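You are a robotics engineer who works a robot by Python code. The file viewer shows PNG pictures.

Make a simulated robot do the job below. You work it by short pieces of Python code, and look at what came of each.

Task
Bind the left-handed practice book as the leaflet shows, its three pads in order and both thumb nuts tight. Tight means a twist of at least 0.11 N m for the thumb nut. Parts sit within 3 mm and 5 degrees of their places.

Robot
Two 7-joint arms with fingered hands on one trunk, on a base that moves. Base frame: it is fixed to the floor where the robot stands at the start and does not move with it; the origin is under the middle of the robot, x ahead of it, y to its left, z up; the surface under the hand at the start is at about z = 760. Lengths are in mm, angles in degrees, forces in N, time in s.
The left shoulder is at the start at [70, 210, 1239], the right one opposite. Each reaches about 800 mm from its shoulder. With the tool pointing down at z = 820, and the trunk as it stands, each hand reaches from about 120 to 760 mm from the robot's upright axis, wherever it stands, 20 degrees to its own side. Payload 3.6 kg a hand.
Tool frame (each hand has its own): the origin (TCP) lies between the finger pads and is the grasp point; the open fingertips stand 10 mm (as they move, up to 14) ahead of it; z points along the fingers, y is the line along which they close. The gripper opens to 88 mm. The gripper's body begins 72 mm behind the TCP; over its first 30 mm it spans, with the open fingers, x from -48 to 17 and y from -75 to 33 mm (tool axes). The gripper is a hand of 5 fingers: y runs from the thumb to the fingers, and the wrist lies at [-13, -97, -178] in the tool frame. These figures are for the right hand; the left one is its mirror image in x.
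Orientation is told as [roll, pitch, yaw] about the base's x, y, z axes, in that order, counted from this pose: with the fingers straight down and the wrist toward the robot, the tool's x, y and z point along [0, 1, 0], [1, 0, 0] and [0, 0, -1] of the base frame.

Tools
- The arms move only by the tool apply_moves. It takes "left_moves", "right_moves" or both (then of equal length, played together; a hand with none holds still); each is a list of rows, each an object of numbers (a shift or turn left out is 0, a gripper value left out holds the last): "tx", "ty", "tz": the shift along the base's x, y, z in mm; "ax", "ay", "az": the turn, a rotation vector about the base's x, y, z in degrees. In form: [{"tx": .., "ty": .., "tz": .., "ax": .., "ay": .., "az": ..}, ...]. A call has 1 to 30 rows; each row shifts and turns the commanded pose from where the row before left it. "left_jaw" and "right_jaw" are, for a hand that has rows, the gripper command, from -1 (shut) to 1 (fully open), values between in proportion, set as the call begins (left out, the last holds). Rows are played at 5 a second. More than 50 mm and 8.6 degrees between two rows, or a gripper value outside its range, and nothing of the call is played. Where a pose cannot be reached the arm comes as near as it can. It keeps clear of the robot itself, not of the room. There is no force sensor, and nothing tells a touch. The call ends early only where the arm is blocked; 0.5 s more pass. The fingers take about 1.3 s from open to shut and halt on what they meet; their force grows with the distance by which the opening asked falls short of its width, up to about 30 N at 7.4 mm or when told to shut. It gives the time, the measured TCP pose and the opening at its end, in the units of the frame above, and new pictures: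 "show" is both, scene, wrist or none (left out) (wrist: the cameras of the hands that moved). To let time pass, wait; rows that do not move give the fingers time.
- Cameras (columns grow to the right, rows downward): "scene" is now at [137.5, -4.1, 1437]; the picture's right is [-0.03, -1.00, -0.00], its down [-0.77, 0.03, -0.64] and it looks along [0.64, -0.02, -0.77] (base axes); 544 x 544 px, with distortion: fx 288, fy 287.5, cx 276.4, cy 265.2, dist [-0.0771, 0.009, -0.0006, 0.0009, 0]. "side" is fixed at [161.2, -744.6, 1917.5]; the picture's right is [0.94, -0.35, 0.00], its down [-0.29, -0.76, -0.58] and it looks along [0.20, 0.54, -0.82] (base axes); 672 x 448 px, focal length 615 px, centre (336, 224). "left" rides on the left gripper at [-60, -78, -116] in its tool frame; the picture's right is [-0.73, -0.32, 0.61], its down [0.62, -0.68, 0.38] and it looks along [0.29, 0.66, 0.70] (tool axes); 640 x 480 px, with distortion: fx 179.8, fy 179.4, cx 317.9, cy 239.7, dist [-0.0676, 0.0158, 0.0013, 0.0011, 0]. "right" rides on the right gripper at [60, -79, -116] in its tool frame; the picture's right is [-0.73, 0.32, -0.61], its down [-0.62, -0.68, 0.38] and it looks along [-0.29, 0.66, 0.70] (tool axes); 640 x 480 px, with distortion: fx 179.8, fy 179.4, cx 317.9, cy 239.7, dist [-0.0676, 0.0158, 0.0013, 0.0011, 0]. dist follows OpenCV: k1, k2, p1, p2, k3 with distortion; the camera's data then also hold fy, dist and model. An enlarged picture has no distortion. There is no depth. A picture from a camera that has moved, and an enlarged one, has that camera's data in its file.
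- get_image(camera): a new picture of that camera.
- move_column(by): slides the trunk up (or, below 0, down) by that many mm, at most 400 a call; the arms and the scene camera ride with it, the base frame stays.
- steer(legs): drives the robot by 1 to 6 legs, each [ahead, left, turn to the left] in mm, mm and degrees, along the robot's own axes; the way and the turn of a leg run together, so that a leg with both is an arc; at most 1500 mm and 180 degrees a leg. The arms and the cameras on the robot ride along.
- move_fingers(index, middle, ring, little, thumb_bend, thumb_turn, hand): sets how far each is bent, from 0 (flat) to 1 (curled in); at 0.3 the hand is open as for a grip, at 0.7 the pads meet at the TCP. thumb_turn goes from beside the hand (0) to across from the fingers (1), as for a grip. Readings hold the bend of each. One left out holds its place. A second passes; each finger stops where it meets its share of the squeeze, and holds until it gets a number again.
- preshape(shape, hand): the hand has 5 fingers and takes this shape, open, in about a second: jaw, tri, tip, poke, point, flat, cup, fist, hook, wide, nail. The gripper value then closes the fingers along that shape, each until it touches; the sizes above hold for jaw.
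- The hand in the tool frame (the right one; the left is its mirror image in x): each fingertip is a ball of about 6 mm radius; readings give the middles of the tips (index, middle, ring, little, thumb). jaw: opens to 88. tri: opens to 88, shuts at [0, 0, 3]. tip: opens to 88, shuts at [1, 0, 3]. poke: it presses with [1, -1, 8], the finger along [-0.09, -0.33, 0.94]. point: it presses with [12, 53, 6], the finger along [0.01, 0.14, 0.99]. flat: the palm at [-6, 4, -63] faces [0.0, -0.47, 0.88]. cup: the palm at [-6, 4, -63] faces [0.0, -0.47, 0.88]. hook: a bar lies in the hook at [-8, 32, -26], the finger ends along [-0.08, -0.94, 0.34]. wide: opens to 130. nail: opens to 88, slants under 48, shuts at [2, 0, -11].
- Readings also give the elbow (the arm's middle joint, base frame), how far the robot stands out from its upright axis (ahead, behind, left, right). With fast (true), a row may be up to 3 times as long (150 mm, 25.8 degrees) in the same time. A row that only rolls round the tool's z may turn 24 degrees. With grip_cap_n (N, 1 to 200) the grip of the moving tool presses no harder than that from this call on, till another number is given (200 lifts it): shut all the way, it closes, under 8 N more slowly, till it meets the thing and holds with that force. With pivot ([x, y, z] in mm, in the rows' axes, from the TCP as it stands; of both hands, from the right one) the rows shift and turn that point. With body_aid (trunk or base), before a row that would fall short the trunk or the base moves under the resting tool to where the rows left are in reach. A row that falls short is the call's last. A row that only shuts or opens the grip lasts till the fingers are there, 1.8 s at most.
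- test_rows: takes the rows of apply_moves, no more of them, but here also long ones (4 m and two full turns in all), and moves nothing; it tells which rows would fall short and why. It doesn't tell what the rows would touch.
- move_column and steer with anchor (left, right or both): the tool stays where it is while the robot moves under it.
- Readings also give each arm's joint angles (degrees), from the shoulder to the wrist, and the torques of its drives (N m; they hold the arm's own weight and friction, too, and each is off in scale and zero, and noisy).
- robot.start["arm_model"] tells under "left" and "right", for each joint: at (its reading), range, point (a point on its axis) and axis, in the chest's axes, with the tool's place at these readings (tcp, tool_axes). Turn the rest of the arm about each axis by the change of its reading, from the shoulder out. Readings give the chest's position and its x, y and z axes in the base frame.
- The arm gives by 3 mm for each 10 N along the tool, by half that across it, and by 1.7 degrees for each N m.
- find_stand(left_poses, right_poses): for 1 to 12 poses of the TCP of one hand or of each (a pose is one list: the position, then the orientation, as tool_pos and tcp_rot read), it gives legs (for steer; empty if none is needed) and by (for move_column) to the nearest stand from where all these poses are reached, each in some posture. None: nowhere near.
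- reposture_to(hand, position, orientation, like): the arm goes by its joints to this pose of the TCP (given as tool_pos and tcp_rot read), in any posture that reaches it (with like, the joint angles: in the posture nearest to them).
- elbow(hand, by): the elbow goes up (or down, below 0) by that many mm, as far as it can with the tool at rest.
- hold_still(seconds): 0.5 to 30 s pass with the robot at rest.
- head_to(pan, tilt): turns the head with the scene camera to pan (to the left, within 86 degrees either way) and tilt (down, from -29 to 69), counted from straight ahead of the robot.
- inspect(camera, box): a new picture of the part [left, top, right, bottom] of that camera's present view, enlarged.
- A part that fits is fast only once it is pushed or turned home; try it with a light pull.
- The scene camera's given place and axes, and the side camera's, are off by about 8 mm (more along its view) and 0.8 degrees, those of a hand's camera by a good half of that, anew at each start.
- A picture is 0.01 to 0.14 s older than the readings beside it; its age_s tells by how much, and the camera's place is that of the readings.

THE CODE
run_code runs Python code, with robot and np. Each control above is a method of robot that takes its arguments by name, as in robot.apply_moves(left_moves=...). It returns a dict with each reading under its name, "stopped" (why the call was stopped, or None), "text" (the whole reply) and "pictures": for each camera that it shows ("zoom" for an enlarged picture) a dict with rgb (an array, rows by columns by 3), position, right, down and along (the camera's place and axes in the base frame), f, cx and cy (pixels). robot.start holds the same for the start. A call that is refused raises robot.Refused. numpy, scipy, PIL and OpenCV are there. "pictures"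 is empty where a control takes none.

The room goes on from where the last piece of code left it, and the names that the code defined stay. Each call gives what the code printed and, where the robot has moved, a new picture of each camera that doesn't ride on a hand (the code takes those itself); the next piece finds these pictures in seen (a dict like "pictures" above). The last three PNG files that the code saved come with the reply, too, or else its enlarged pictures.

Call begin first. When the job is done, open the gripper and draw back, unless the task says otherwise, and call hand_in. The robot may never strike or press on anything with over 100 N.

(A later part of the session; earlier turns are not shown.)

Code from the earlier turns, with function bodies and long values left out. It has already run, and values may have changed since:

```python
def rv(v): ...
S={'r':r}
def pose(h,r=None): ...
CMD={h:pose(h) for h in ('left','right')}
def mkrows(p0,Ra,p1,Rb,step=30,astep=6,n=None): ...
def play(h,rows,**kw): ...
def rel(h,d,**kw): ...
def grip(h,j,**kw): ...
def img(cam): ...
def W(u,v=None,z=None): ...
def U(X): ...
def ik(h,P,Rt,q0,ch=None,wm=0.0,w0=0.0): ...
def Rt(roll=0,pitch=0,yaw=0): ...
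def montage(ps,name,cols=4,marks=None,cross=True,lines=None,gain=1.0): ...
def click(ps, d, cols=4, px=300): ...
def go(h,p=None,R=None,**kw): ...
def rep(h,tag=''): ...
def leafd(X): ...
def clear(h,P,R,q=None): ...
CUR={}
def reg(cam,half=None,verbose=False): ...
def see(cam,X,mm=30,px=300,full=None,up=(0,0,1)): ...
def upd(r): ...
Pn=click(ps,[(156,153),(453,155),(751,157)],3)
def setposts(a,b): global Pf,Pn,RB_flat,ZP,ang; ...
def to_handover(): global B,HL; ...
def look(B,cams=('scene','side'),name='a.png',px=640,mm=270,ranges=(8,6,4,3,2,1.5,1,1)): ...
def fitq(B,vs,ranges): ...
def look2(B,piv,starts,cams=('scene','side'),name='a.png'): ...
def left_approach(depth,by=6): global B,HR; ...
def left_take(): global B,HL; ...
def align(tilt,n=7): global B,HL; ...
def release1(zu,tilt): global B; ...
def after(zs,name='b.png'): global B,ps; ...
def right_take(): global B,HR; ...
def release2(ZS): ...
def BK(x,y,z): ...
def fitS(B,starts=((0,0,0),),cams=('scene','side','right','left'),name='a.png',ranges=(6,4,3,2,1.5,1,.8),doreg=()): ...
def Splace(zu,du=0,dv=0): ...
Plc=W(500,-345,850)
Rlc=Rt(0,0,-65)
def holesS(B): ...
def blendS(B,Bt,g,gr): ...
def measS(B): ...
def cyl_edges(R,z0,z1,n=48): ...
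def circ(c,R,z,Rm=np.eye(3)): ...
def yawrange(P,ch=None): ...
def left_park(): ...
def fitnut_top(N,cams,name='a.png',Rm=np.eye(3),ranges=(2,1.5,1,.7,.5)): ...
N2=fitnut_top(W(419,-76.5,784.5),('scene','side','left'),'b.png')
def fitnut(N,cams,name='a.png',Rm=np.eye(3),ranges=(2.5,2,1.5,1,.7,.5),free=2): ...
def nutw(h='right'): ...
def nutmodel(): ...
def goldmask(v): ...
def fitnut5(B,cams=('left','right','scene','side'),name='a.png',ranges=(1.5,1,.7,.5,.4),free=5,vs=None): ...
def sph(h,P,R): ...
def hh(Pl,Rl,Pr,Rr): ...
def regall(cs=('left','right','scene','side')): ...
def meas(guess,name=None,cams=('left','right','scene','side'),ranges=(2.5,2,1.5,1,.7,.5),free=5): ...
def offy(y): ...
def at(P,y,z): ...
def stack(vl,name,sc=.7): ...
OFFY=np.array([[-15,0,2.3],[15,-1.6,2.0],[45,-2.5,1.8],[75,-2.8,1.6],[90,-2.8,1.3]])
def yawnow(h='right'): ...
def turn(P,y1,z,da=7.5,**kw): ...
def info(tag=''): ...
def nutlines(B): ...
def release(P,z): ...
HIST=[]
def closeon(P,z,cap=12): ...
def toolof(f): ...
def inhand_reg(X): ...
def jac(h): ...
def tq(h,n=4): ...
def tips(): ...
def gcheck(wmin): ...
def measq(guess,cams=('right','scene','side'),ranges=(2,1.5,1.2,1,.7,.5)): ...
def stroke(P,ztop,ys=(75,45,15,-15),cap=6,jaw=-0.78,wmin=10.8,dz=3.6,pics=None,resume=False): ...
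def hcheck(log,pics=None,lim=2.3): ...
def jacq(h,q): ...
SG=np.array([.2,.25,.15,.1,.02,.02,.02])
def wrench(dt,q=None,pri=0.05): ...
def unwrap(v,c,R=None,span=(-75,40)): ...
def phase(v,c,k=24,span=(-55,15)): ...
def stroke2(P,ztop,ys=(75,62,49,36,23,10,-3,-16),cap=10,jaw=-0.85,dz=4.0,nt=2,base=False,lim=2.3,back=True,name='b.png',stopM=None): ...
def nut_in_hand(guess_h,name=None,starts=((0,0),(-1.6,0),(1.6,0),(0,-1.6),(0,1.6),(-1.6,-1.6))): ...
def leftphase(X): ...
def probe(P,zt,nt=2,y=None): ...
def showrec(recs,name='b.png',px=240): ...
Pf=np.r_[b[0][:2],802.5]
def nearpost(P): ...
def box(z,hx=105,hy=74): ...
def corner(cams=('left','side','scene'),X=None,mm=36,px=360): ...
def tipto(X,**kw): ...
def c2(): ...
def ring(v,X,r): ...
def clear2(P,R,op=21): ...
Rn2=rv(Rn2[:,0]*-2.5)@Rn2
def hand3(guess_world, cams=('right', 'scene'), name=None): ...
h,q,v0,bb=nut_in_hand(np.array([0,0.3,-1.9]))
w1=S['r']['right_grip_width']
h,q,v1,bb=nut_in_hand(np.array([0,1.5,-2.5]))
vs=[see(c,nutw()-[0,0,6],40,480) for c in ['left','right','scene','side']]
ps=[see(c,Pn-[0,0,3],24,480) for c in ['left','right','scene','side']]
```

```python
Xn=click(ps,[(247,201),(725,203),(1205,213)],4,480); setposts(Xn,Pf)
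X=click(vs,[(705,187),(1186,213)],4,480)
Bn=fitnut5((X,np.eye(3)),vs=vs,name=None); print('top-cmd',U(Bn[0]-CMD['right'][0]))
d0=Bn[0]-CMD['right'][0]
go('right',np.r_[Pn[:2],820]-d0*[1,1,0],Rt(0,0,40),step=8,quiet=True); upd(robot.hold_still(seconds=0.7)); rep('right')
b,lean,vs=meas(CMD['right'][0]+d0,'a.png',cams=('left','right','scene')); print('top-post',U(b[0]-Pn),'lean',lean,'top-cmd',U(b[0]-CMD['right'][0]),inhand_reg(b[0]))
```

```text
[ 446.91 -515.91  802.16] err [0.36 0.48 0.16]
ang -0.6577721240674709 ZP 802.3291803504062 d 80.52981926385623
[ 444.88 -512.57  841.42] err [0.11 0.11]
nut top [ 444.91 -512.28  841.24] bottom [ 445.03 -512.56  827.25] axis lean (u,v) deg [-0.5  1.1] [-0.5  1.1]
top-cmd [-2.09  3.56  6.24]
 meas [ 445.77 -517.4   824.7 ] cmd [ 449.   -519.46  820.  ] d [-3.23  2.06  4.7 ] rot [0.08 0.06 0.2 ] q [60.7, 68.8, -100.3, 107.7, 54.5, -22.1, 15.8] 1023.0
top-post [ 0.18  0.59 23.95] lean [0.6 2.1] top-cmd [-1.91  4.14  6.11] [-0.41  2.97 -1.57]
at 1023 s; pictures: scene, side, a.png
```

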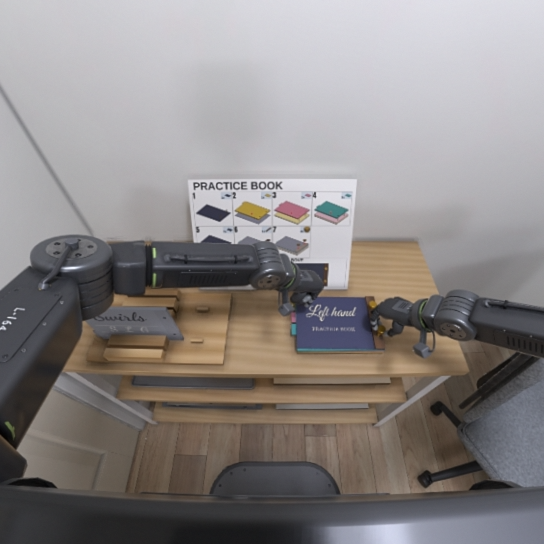

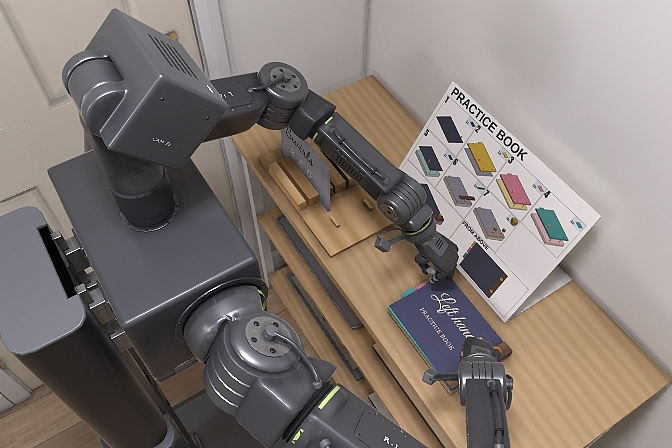

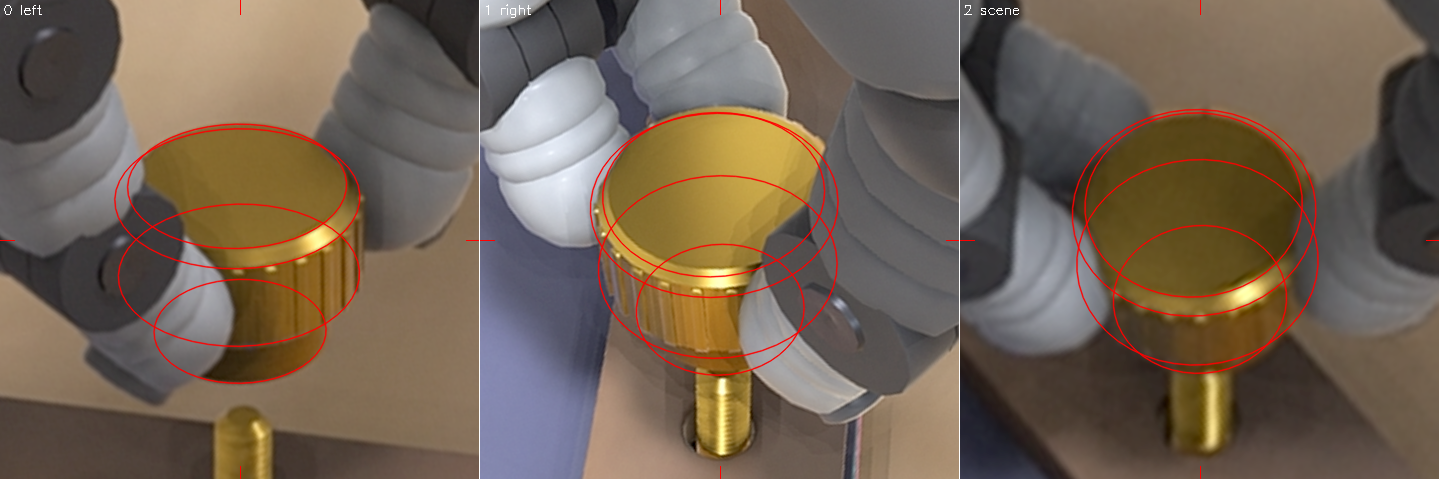

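```python
vl=[]
rel('right',W(0,-0.3,-7.8),step=2,quiet=True); upd(robot.hold_still(seconds=0.7))
b,lean,vs=meas(b[0]+[0,0,-7.8],cams=('left','right','scene'),ranges=(1.5,1.2,1,.8,.6,.5)); bot=b[0]-15*b[1][:,2]-Pn; print('bottom',U(bot),lean); vl.append((vs,b))
if np.linalg.norm(bot[:2])<1.0:
    for dz in (-3,-3):
        rel('right',np.r_[-bot[:2]*.7,dz],step=1,quiet=True); upd(robot.hold_still(seconds=0.5)); z0=b[0][2]
        b,lean,vs=meas(b[0]+[0,0,dz*.8],cams=('left','right','scene'),ranges=(2,1.5,1.2,1,.8,.6,.5)); bot=b[0]-15*b[1][:,2]-Pn; print('bottom',U(bot),lean,S['r']['right_joint torques']); vl.append((vs,b))
        if z0-b[0][2]<1.8: break
stack(vl,'a.png',.8)
```

```text
bottom [ 0.35 -0.29  1.22] [1.  2.2]
bottom [ 0.76  0.15 -1.95] [-0.1  1. ] [8.34, 4.43, 4.55, 1.68, -0.04, 0.46, 0.05]
bottom [-0.11 -0.03 -4.99] [0.5 2. ] [8.26, 4.3, 4.43, 1.52, -0.08, 0.41, 0.02]
at 1028 s; pictures: scene, side, a.png
```

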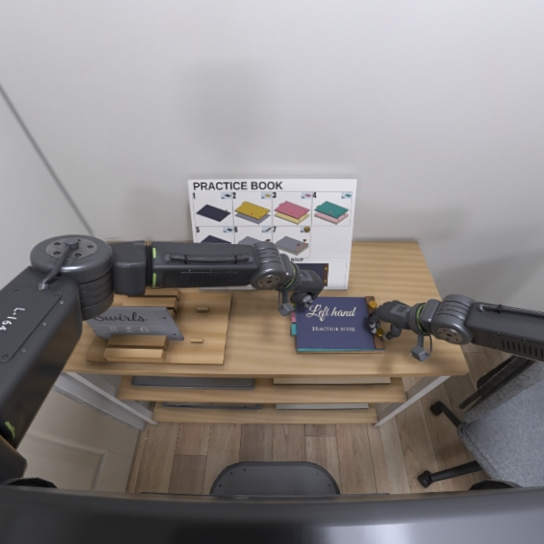

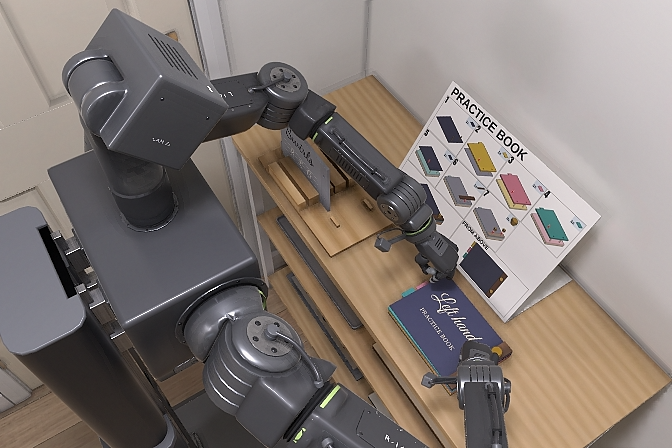

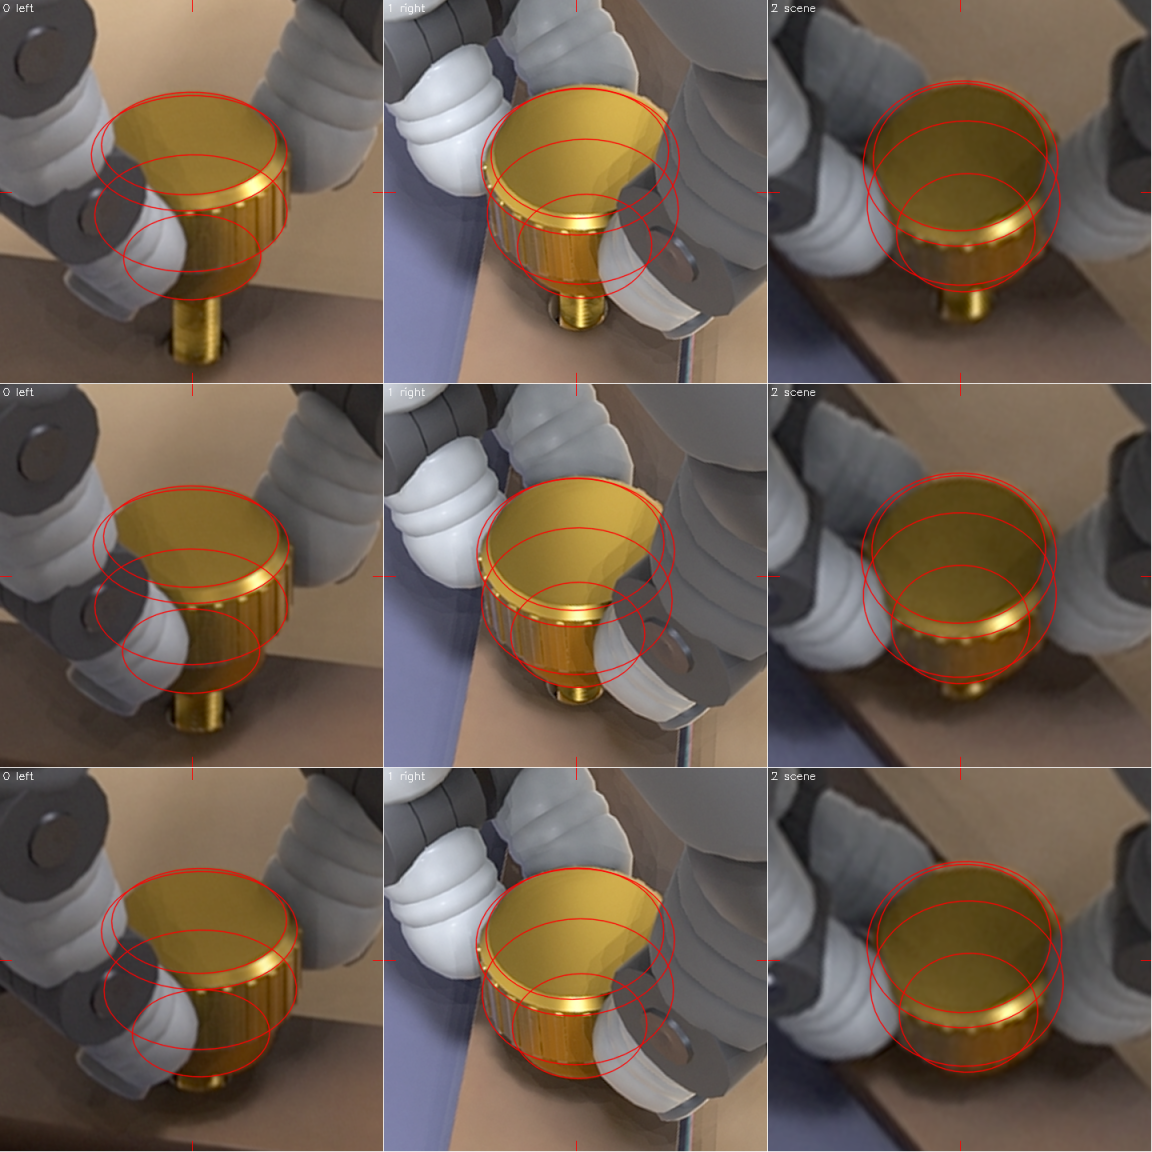

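```python
rel('right',[0,0,-3.0],step=1,quiet=True); upd(robot.hold_still(seconds=0.5))
b,lean,vs=meas(b[0]+[0,0,-2],cams=('left','right','scene'),ranges=(2,1.5,1.2,1,.8,.6,.5)); print('top',U(b[0]),lean,U(b[0]-CMD['right'][0]))
play('right',[dict(tx=0)]*3,right_jaw=-0.25); upd(robot.hold_still(seconds=0.5))
b,lean,vs=meas(b[0],'a.png',cams=('left','right','scene'),ranges=(2,1.5,1.2,1,.8,.6,.5)); print('top',U(b[0]),lean,U(b[0]-CMD['right'][0]),inhand_reg(b[0]))
Rh=Rt(0,0,-65); Rh=rv(Rh[:,0]*-22)@Rh; print(U(Rh[:,2]))
PH_=BK(-15,0,0); print(U(PH_))
for nm,P in (('n',Pn),('f',Pf)): print(nm,[(y,hh(PH_+[0,0,792],Rh,np.r_[P[:2],806],Rt(0,0,y))) for y in (75,45,15,-20)])
q,e,mg=ik('left',PH_+[0,0,792],Rh,np.array(S['r']['left_joint angles']),wm=1,w0=0.05); print(q.round(0),mg,clear('left',PH_+[0,0,792],Rh,q))
```

```text
top [ 446.96 -515.69  810.2 ] [ 0.2 -1. ] [-1.26  3.97  7.  ]
top [ 446.89 -515.96  810.24] [-0.1 -0.9] [-1.33  3.71  7.04] [-1.1   3.31 -3.09]
[ 0.16 -0.34 -0.93]
[ 488.54 -408.94    0.  ]
n [(75, (45, '8', '7')), (45, (54, '8', '7')), (15, (63, '8', '8')), (-20, (69, '2', '5'))]
f [(75, (47, '7', '8')), (45, (59, '7', '8')), (15, (72, '3', '5')), (-20, (28, '3', '5'))]
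[ 49.  10. -91.  70.  46. -11.   8.] 33.23052232399582 {'table': (61, 6), 'rack': (63, 'fa0.8'), 'tray': (126, 'fa0.2'), 'leaf': (90, 10), 'wall': (296, 10), 'chair': (394, 7)}
at 1032 s; pictures: scene, side, a.png
```

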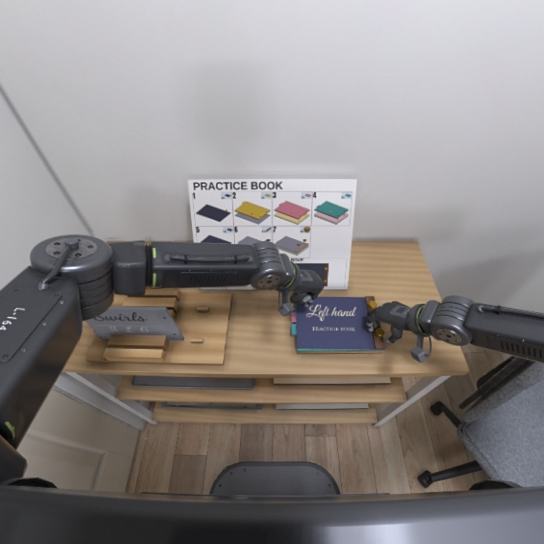

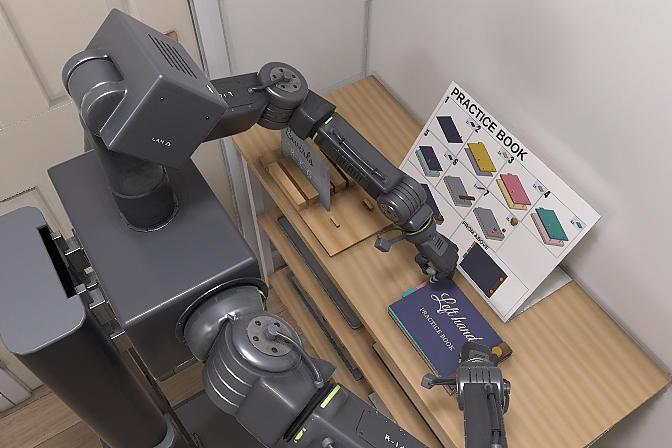

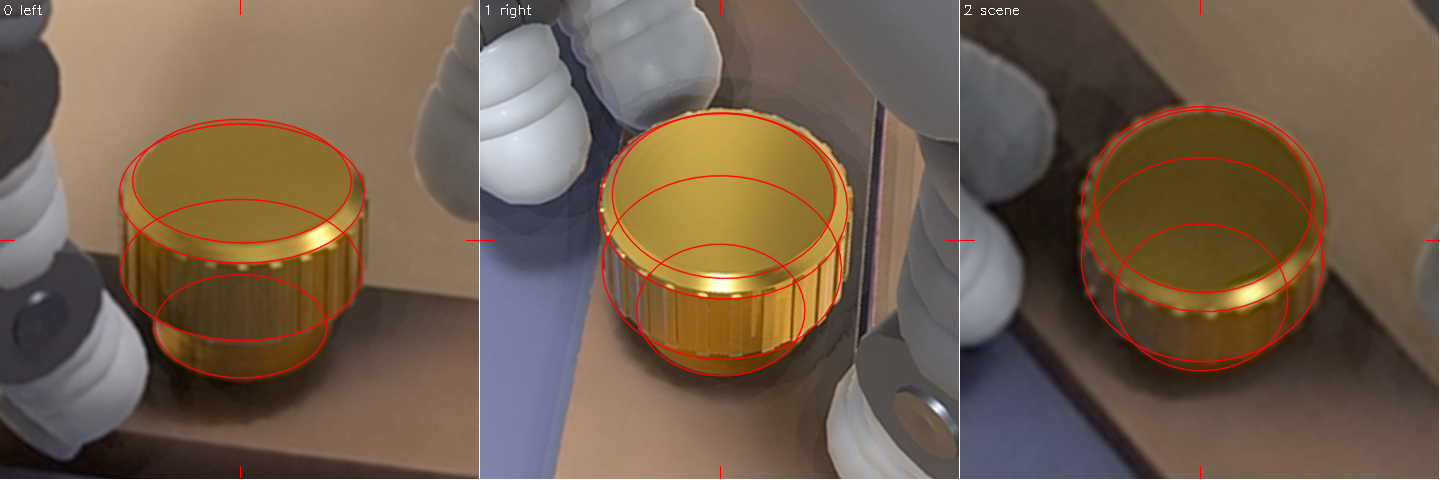

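```python
PH_=BK(-25,0,0)
go('left',PH_+[0,0,830],Rh,step=15,quiet=True); go('left',PH_+[0,0,803],Rh,step=8,quiet=True); t0=tq('left',2); J=jac('left')
for z in (796,792,789):
    go('left',PH_+[0,0,z],Rh,step=2,quiet=True); t=tq('left',2); print(z,U(pose('left')[0]),U(np.linalg.lstsq((J[:3].T/SG[:,None]),(t-t0)/SG,rcond=None)[0]).round(1),S['r']['left_fingertips'][0])
b,q,vs=measq(b[0],cams=('right','scene')); print(U(b[0]),q); Pn=np.r_[b[0][:2],802.3]; ZT=b[0][2]
OFFF=OFFY.copy()
# first guess from the present pose: want the nut at (0,0.8,-1.9) in the hand
h=inhand_reg(b[0]); R=CMD['right'][1]; pc=CMD['right'][0]+R@(h-[0,0.8,-1.9]); o=U(b[0]-pc); print('off',o)
OFFY=np.array([[y,o[0],o[1]] for y in (-20,0,15,30,45,60,75)],float); DZ=o[2]
go('right',*at(Pn,40,ZT-DZ),step=2,quiet=True); turn(Pn,75,ZT-DZ,da=8); upd(robot.hold_still(seconds=0.5))
res=[]
for y in (75,60,45,30,15,0,-20):
    if y!=75: turn(Pn,y,ZT-DZ); upd(robot.hold_still(seconds=0.5))
    h,q,v,bb=nut_in_hand(np.array([0,0.8,-1.9])); reg('right'); h3=inhand_reg(b[0]); res.append((y,h,h3,np.abs(CUR['right']).sum()>0))
    print(y,h.round(1),round(q),h3.round(1),'read d',U(pose('right')[0]-CMD['right'][0]).round(1),S['r']['right_joint angles'])
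montage([see(c,PH_+[0,0,792],60,480) for c in ['left','right','scene','side']],'a.png',gain=1.3)
```

```text
796 [ 490.78 -397.09  794.4 ] [ 0.2 -0.4 -0.4] [-1.6, -0.4, 1.5]
792 [ 490.6  -397.47  794.9 ] [ 1.1 -2.5 -6.4] [-1.8, -0.5, 2.7]
789 [ 491.37 -396.71  792.4 ] [  1.3  -2.6 -10.8] [-1.7, 0.4, 3.2]
[ 447.17 -516.26  810.19] 252.96
off [-4.44  3.29  6.08]
75 [ 0.1  1.5 -1.9] 121 [ 0.7  1.3 -2. ] read d [-4.5  2.4  5.1] [62.4, 61.7, -100.4, 90.5, 118.6, -34.0, -72.9]
60 [ 0.3  1.5 -1.9] 123 [ 1.2  1.2 -2.4] read d [-2.2  1.4  3.3] [70.3, 63.8, -112.2, 97.3, 106.8, -20.1, -47.1]
45 [-0.4  1.6 -1.9] 122 [ 0.8  1.3 -2.6] read d [-2.6  1.4  3.2] [72.9, 64.8, -117.2, 102.6, 65.7, -14.0, 5.3]
30 [-1.1  1.3 -1.9] 121 [ 0.6  0.4 -3.1] read d [-3.1  2.1  2.5] [55.4, 67.2, -97.0, 107.5, 34.9, -25.4, 40.9]
15 [-1.3  1.4 -1.9] 120 [ 0.5  0.9 -2.7] read d [-3.4  2.   2.8] [46.5, 66.3, -87.7, 111.4, 20.3, -38.0, 62.8]
0 [-1.3  1.3 -1.9] 122 [ 0.4  0.4 -2.8] read d [-3.3  1.7  2.6] [41.9, 63.8, -83.0, 113.6, 14.4, -51.3, 78.0]
right no reg 0
-20 [-1.8  1.8 -1.9] 123 [-0.5 -0.4 -3.1] read d [-5.4  2.   5.4] [38.6, 58.4, -78.7, 114.4, 12.2, -69.6, 93.3]
at 1055 s; pictures: scene, side, a.png
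```

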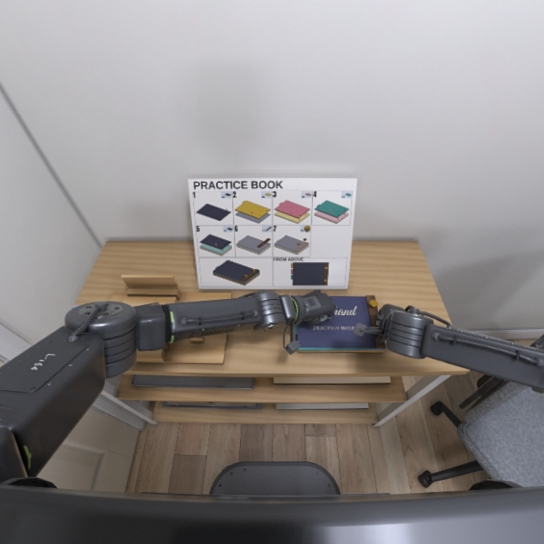

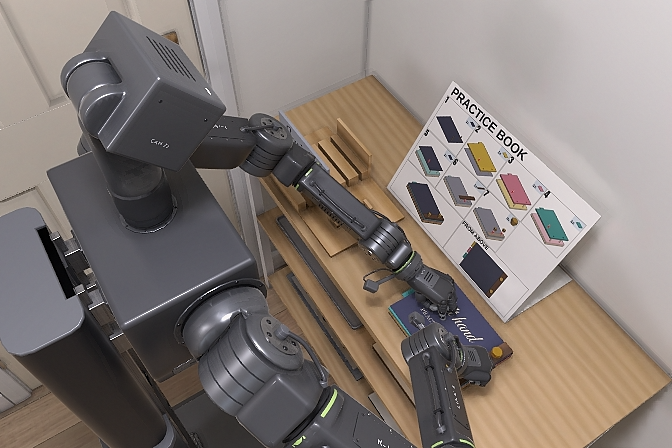

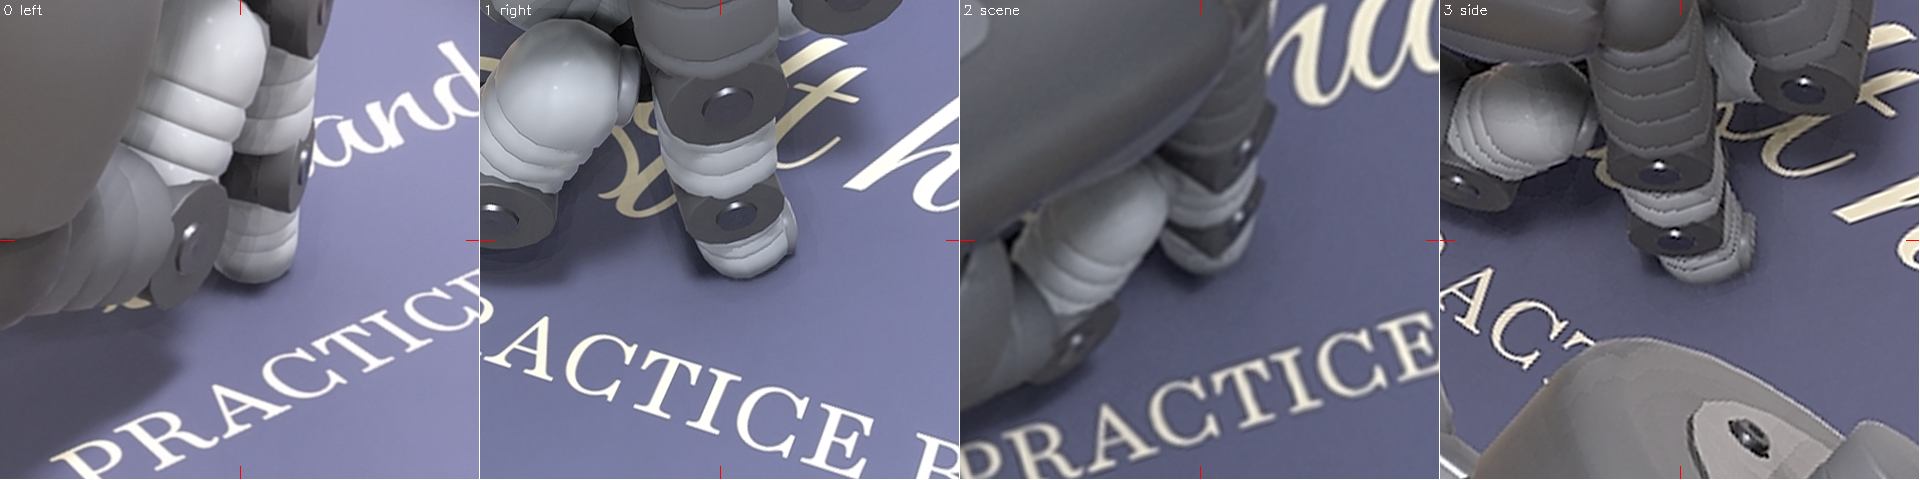

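```python
go('left',PH_+[0,0,786.5],Rh,step=1.3,quiet=True)
for y,h,h3,_ in res:
    c=U(Rt(0,0,y)@[h[0]+0.4,h[1]-0.55-0.8,0]); i=list(OFFY[:,0]).index(y); OFFY[i,1:]-=c[:2]
print(OFFY); DZ=5.5
turn(Pn,75,ZT-DZ,da=8); upd(robot.hold_still(seconds=0.5))
def hcheck(log,pics=None,lim=2.2):
    h,q,v,bb=nut_in_hand(np.array([0,0.8,-1.9])); ph,s=phase(v,bb[0]); R=toolof(img('right'))[1]; yw=np.degrees(np.arctan2(R[1,1],R[0,1]))
    log[-1]+=' h(%.1f,%.1f) rel %.1f'%(h[0],h[1],(ph-yw)%15)
    if pics is not None: pics.append(v)
    if abs(h[0])>lim or q<70: print(log); raise RuntimeError('nut off centre in the hand %s q %d'%(h,q))
def stroke(P,ztop,ys=(75,53,31,9,-17),cap=10,jaw=-0.85,wmin=9.5,press=0.3,pics=None):
    dz=DZ; p,R=at(P,ys[0],ztop-dz); play('right',mkrows(*CMD['right'],p,R,n=1)); log=['open']; hcheck(log,lim=1.8)
    play('right',[dict(tx=0)],right_jaw=jaw,grip_cap_n=cap)
    log+=['w %.1f'%S['r']['right_grip_width']]; gcheck(wmin); hcheck(log,pics)
    if press>0.5: turn(P,ys[0]-3,ztop-dz-press)
    for y in ys[1:]:
        turn(P,y,ztop-dz-press); log.append('%d: w %.1f'%(y,S['r']['right_grip_width'])); hcheck(log,pics); gcheck(wmin)
    print(' | '.join(log))
    release(P,ztop-dz); turn(P,ys[0],ztop-dz-0.2,da=8); upd(robot.hold_still(seconds=0.5))
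    b,q,vs=measq(np.r_[P[:2],ztop-0.2]); print('  nut',U(b[0]).round(2),'off',U(b[0]-P)[:2].round(1),'q',round(q),'in hand',inhand_reg(b[0]).round(1),S['r']['time']); HIST.append(U(b[0]))
    if q<250 or np.linalg.norm((b[0]-P)[:2])>2: raise RuntimeError('nut not where expected')
    return b,vs
vl=[]
for i in range(2):
    b,vs=stroke(Pn,b[0][2],press=1.4); vl.append((vs,b)); Pn=np.r_[(0.3*Pn+0.7*b[0])[:2],802.3]
stack(vl,'a.png')
```

```text
[[-20.    -4.44   4.76]
 [  0.    -4.41   4.24]
 [ 15.    -4.74   4.14]
 [ 30.    -4.73   3.98]
 [ 45.    -4.58   3.09]
 [ 60.    -3.93   2.8 ]
 [ 75.    -3.99   3.06]]
open h(-1.0,1.0) rel 9.4 | w 15.3 h(-2.0,1.3) rel 2.5 | 53: w 15.6 h(-2.0,-0.6) rel 2.0 | 31: w 15.1 h(-0.7,2.7) rel 13.8 | 9: w 14.1 h(-0.9,2.8) rel 1.2 | -17: w 14.0 h(-0.6,2.4) rel 1.5
  nut [ 447.5  -517.49  810.54] off [ 0.3 -1.2] q 378 in hand [ 0.1  0.9 -2.6] 1071.9
open h(-0.7,1.1) rel 12.9 | w 14.6 h(-0.7,2.2) rel 14.1 | 53: w 14.7 h(-0.7,2.9) rel 6.9 | 31: w 14.3 h(-0.3,2.0) rel 1.9 | 9: w 14.5 h(-0.2,1.9) rel 4.5 | -17: w 15.5 h(-0.1,2.2) rel 7.0
  nut [ 448.04 -517.76  810.5 ] off [ 0.6 -0.6] q 366 in hand [-0.5  0.8 -2.5] 1085.0
at 1085 s; pictures: scene, side, a.png
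```

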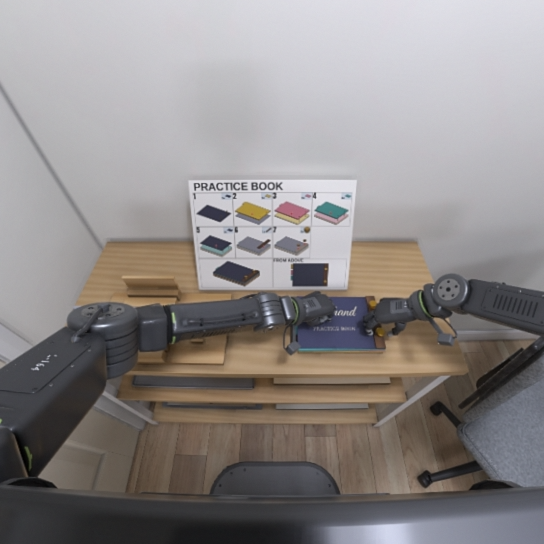

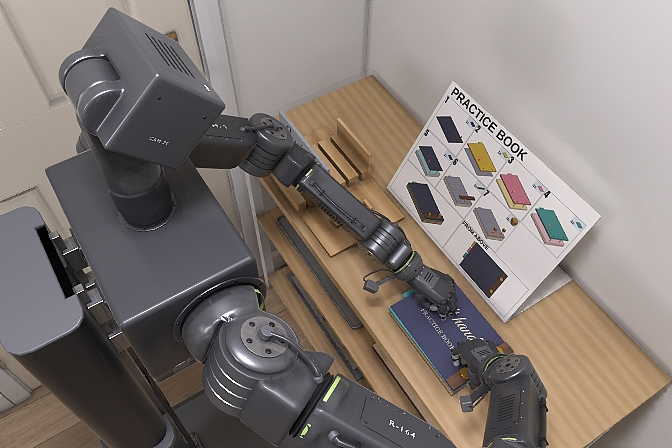

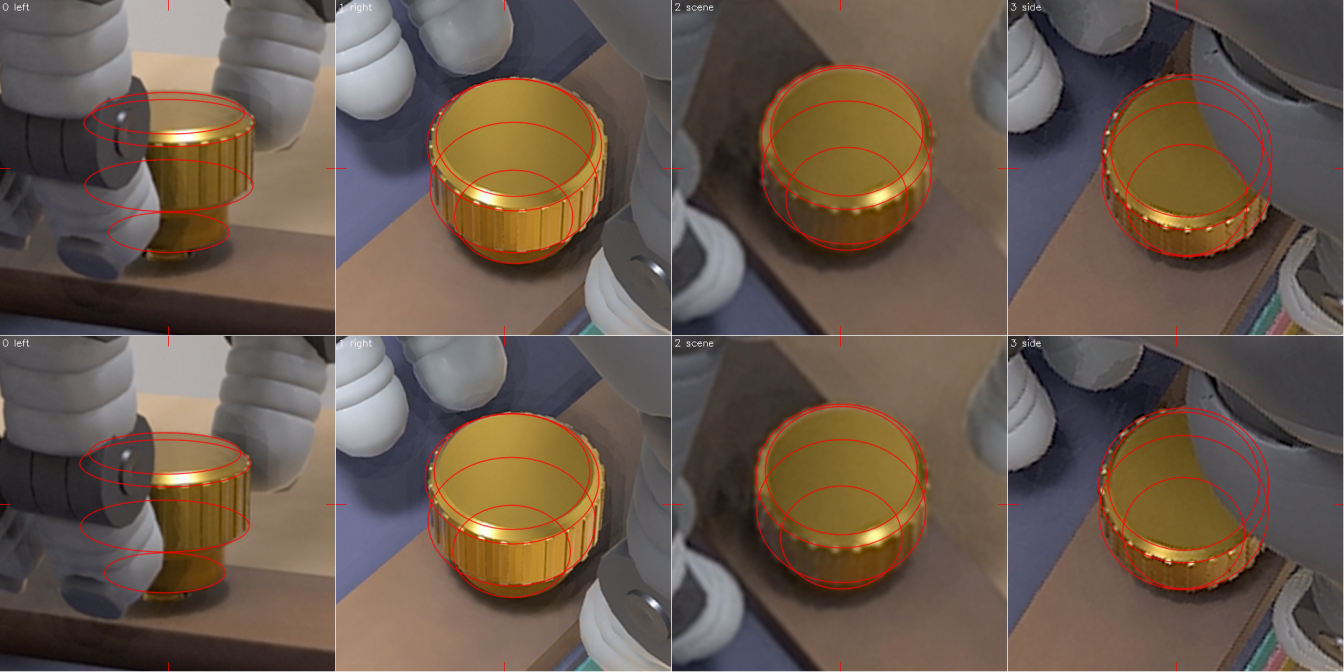

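```python
DZ=5.0; vl=[]
for i in range(4):
    b,vs=stroke(Pn,b[0][2],press=1.3); vl.append((vs[:2],None)); Pn=np.r_[(0.3*Pn+0.7*b[0])[:2],802.3]
montage([v[0][0] for v in vl]+[v[0][1] for v in vl],'a.png',gain=1.4)
```

```text
open h(-0.2,1.2) rel 1.5 | w 14.9 h(0.1,1.5) rel 1.8 | 53: w 14.5 h(0.0,1.6) rel 3.8 | 31: w 14.9 h(0.5,1.5) rel 0.8 | 9: w 13.8 h(1.0,1.2) rel 2.9 | -17: w 13.9 h(0.7,0.6) rel 4.2
  nut [ 448.23 -518.08  810.36] off [ 0.4 -0.5] q 366 in hand [ 0.1  1.1 -1.1] 1098.7
open h(0.2,1.3) rel 2.8 | w 13.9 h(-0.0,1.8) rel 2.7 | 53: w 14.7 h(0.2,2.1) rel 4.4 | 31: w 14.6 h(0.6,1.7) rel 4.9 | 9: w 14.7 h(1.1,1.0) rel 4.6 | -17: w 14.7 h(1.0,0.9) rel 5.8
  nut [ 448.78 -518.17  810.07] off [ 0.7 -0.2] q 380 in hand [0.5 1.3 0.2] 1112.3
open h(0.5,1.0) rel 4.5 | w 15.2 h(-0.1,1.3) rel 3.0 | 53: w 15.1 h(0.1,2.0) rel 5.8 | 31: w 15.5 h(0.8,1.3) rel 4.1 | 9: w 15.5 h(1.8,0.8) rel 10.8 | -17: w 14.3 h(1.9,0.5) rel 5.3
  nut [ 449.46 -518.34  809.93] off [ 0.9 -0.2] q 376 in hand [ 0.2  1.5 -1. ] 1125.3
open h(0.3,0.7) rel 2.7 | w 16.0 h(0.3,1.2) rel 2.5 | 53: w 15.2 h(0.2,1.8) rel 12.9 | 31: w 15.6 h(0.6,1.6) rel 14.5 | 9: w 15.5 h(1.4,0.7) rel 1.9 | -17: w 15.7 h(1.1,0.4) rel 2.9
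  nut [ 449.98 -518.48  809.83] off [ 0.8 -0.2] q 354 in hand [ 0.8  1.5 -0.9] 1138.4
at 1138 s; pictures: scene, side, a.png
```

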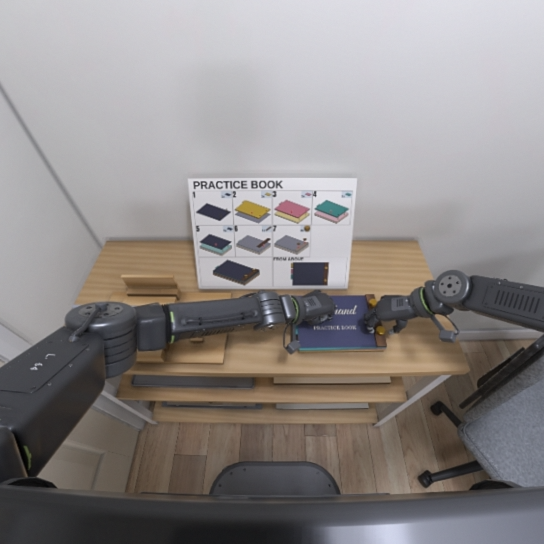

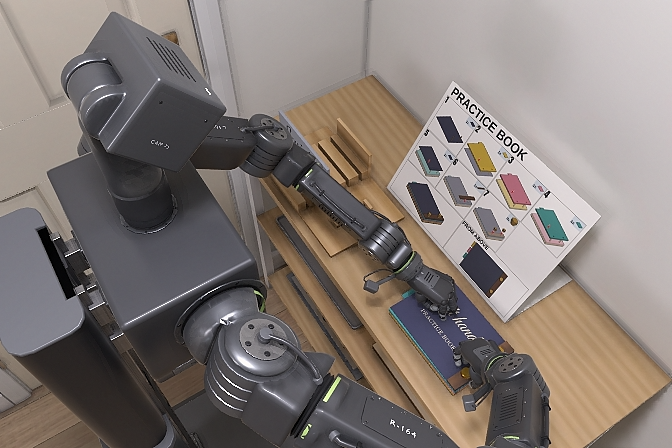

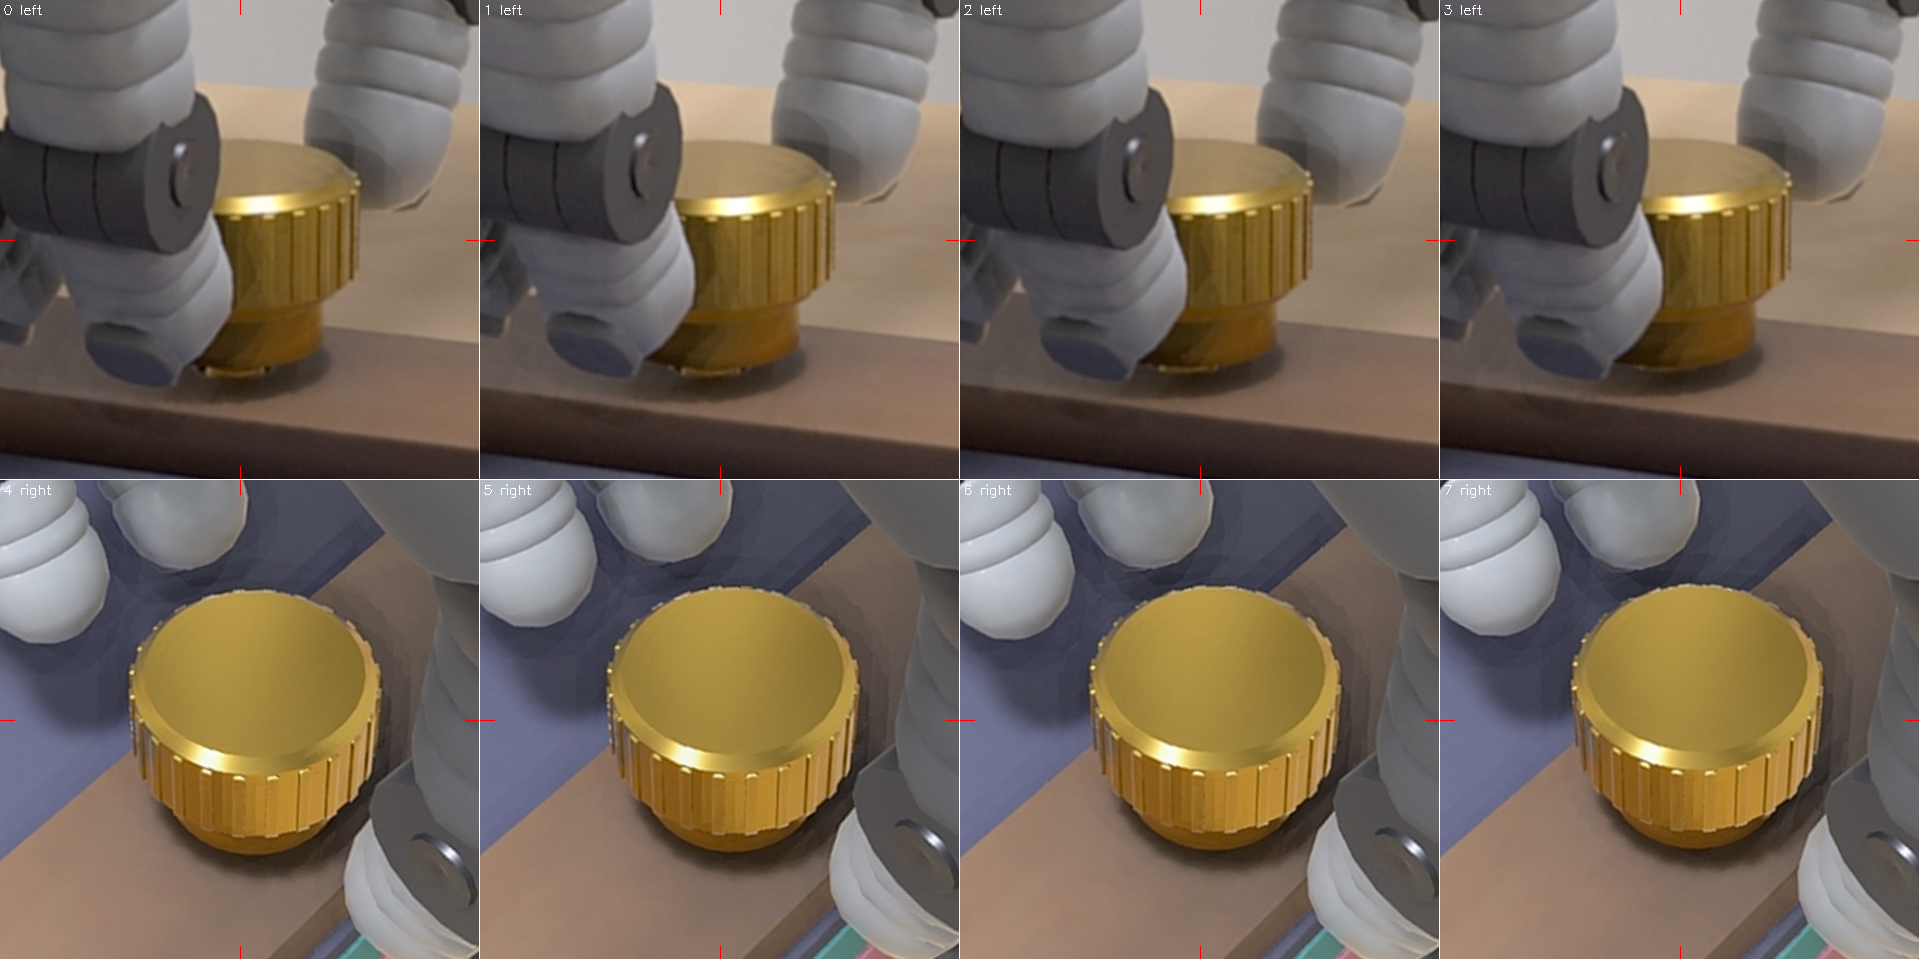

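```python
OFFY[:3,2]-=[0.9,0.9,0.7]; OFFY[3,2]-=0.3; OFFY[:,1]+=0.3
DZ=5.6; vl=[]
for i in range(7):
    b,vs=stroke(Pn,b[0][2],press=0.3); vl.append((vs[:2],None)); Pn=np.r_[(0.4*Pn+0.6*b[0])[:2],802.3]
    if b[0][2]<808.45: break
montage([v[0][0] for v in vl[-4:]]+[v[0][1] for v in vl[-4:]],'a.png',gain=1.4)
```

```text
open h(0.8,1.6) rel 1.3 | w 15.5 h(0.6,1.6) rel 0.7 | 53: w 13.6 h(0.8,1.4) rel 4.7 | 31: w 13.2 h(1.1,0.9) rel 5.5 | 9: w 14.2 h(1.1,0.2) rel 4.4 | -17: w 15.3 h(1.5,0.4) rel 6.0
  nut [ 450.51 -518.68  809.38] off [ 0.8 -0.3] q 371 in hand [-0.3  2.4 -0.7] 1151.1
open h(0.2,2.4) rel 3.4 | w 16.2 h(0.1,2.3) rel 3.1 | 53: w 15.2 h(0.9,2.0) rel 7.1 | 31: w 14.7 h(1.6,1.4) rel 13.8 | 9: w 12.8 h(2.2,0.7) rel 3.4 | -17: w 14.5 h(2.0,0.6) rel 0.3
  nut [ 450.98 -518.7   809.06] off [ 0.8 -0.1] q 375 in hand [ 0.4  2.6 -0.5] 1164.2
open h(0.7,1.6) rel 14.3 | w 12.5 h(0.3,1.8) rel 13.8 | 53: w 11.3 h(1.2,1.3) rel 12.4 | 31: w 11.0 h(1.5,0.9) rel 11.0 | 9: w 11.1 h(2.0,-0.1) rel 3.5 | -17: w 12.0 h(1.8,0.0) rel 1.8
  nut [ 451.19 -518.96  809.01] off [ 0.5 -0.3] q 374 in hand [ 0.1  2.1 -1.2] 1176.5
['open h(0.3,1.7) rel 14.9', 'w 17.9 h(1.0,1.8) rel 13.9', '53: w 16.7 h(1.8,1.6) rel 1.4', '31: w 14.6 h(1.9,1.2) rel 3.4', '9: w 14.7 h(2.5,0.6) rel 5.3']
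Traceback (most recent call last):
  File "code161", line 4, in <module>
    b,vs=stroke(Pn,b[0][2],press=0.3); vl.append((vs[:2],None)); Pn=np.r_[(0.4*Pn+0.6*b[0])[:2],802.3]
         ~~~~~~^^^^^^^^^^^^^^^^^^^^^^
  File "code159", line 17, in stroke
    turn(P,y,ztop-dz-press); log.append('%d: w %.1f'%(y,S['r']['right_grip_width'])); hcheck(log,pics); gcheck(wmin)
                                                                                      ~~~~~~^^^^^^^^^^
  File "code159", line 10, in hcheck
    if abs(h[0])>lim or q<70: print(log); raise RuntimeError('nut off centre in the hand %s q %d'%(h,q))
                                          ^^^^^^^^^^^^^^^^^^^^^^^^^^^^^^^^^^^^^^^^^^^^^^^^^^^^^^^^^^^^^^
RuntimeError: nut off centre in the hand [ 2.45  0.57 -1.9 ] q 110
at 1182 s; pictures: scene, side, 4602_zoom.png, 4606_zoom.png, 4610_zoom.png
```

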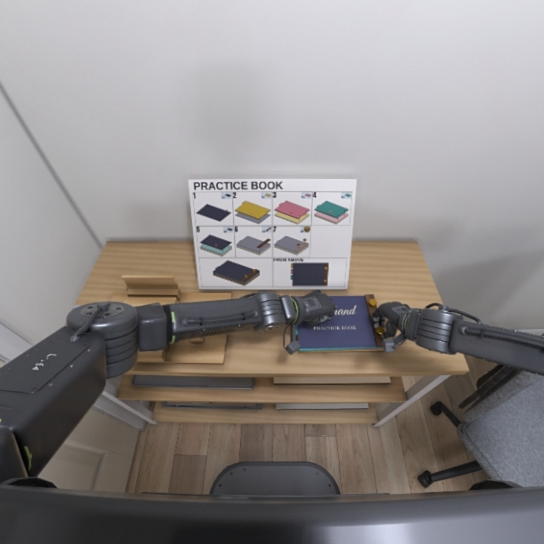

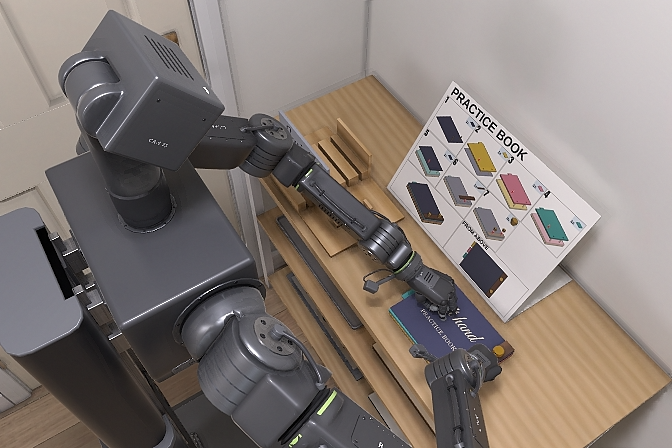

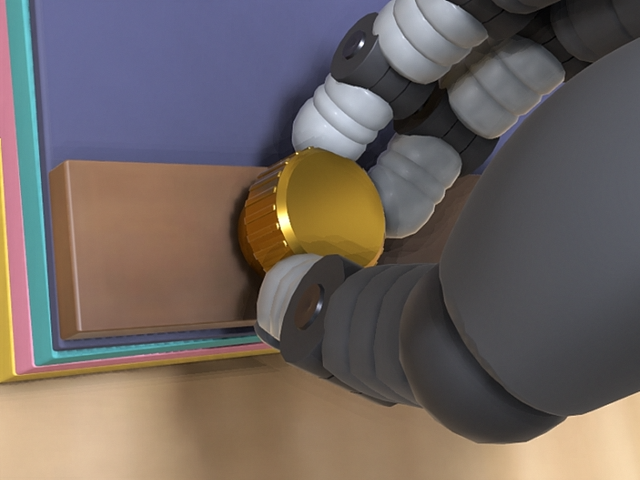

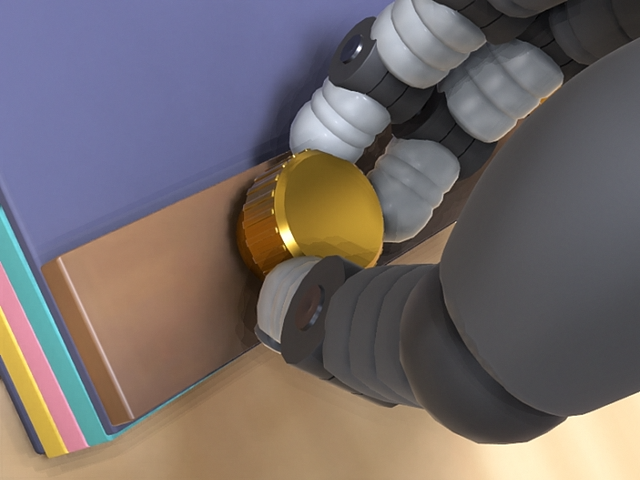

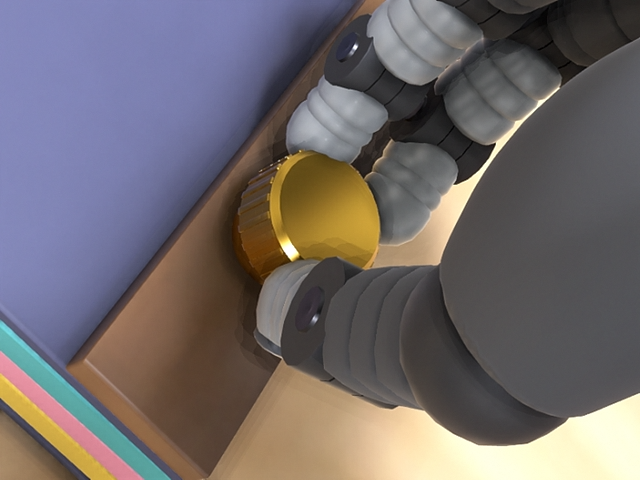

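```python
release(Pn,b[0][2]-DZ); turn(Pn,75,b[0][2]-DZ,da=8); upd(robot.hold_still(seconds=0.5))
b,q,vs=measq(np.r_[Pn[:2],b[0][2]-.1]); print(U(b[0]),q)
def retrim(b,gain=0.8,zt=-1.9):
    # make P the measured nut, and trim offsets so the nut lies at (0,0.8,zt) in the hand
    global DZ
    reg('right'); h3=inhand_reg(b[0]); h,q,v,bb=nut_in_hand(np.array([0,0.8,0.5*h3[2]+0.5*zt]))
    e=np.array([h[0],h[1]-0.8,0.5*(h3[2]-zt)])*gain; p,R=CMD['right']; pc=p+R@e
    P=np.r_[b[0][:2],802.3]; d=U(P-pc)[:2]-U(offy(yawnow()))[:2]; OFFY[:,1:]+=d; DZ=b[0][2]-pc[2]
    print('  trim h',h.round(1),'h3',h3.round(1),'DZ %.1f'%DZ,'off75',OFFY[-1,1:].round(1)); return P
vl=[]
for i in range(4):
    Pn=retrim(b); b,vs=stroke(Pn,b[0][2],press=0.3); vl.append((vs[:2],None))
    if b[0][2]<808.3: break
montage([v[0][0] for v in vl[-4:]]+[v[0][1] for v in vl[-4:]],'a.png',cols=len(vl),gain=1.4)
```

```text
[ 451.35 -518.87  808.79] 376.65000000000003
  trim h [ 0.1  1.9 -1.2] h3 [ 0.2  2.3 -0.4] DZ 6.0 off75 [-3.5  2.1]
open h(0.1,1.9) rel 14.5 | w 15.1 h(0.3,1.8) rel 14.0 | 53: w 15.9 h(0.1,2.0) rel 10.3 | 31: w 14.7 h(0.2,1.7) rel 12.3 | 9: w 13.4 h(0.6,0.4) rel 1.5 | -17: w 13.3 h(0.5,0.3) rel 1.5
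  nut [ 451.55 -519.05  808.71] off [ 0.2 -0.2] q 373 in hand [-0.   2.1 -1. ] 1199.8
  trim h [-0.5  1.8 -1.5] h3 [-0.   2.1 -1. ] DZ 6.4 off75 [-3.8  1.3]
open h(-0.2,1.5) rel 14.0 | w 13.8 h(-0.1,2.1) rel 14.2 | 53: w 12.5 h(0.0,1.4) rel 3.1 | 31: w 12.6 h(0.1,1.3) rel 5.1 | 9: w 12.8 h(-0.2,1.0) rel 6.7 | -17: w 12.7 h(0.2,1.1) rel 3.4
  nut [ 452.14 -519.14  808.53] off [ 0.6 -0.1] q 381 in hand [ 0.1  1.4 -1.2] 1211.9
  trim h [-0.1  1.2 -1.5] h3 [ 0.1  1.4 -1.2] DZ 6.7 off75 [-3.4  0.9]
open h(0.1,0.9) rel 1.5 | w 16.1 h(0.1,1.4) rel 2.5 | 53: w 16.0 h(-0.2,1.2) rel 3.8 | 31: w 15.9 h(0.2,1.7) rel 6.8 | 9: w 15.7 h(0.2,0.6) rel 1.1 | -17: w 15.7 h(0.0,0.9) rel 3.0
  nut [ 452.5  -519.19  808.37] off [ 0.4 -0. ] q 372 in hand [-0.8  1.1 -1.2] 1223.8
  trim h [-0.9  1.  -1.5] h3 [-0.8  1.1 -1.2] DZ 7.1 off75 [-3.8  0.9]
open h(-0.6,0.8) rel 1.8 | w 16.5 h(-0.4,1.7) rel 1.3 | 53: w 16.0 h(-0.0,1.6) rel 2.2 | 31: w 15.9 h(0.2,1.2) rel 3.0 | 9: w 15.6 h(0.3,0.7) rel 3.1 | -17: w 15.6 h(0.4,0.8) rel 3.3
  nut [ 452.8  -519.28  808.04] off [ 0.3 -0.1] q 375 in hand [ 0.   1.3 -1.3] 1235.9
at 1236 s; pictures: scene, side, a.png
```

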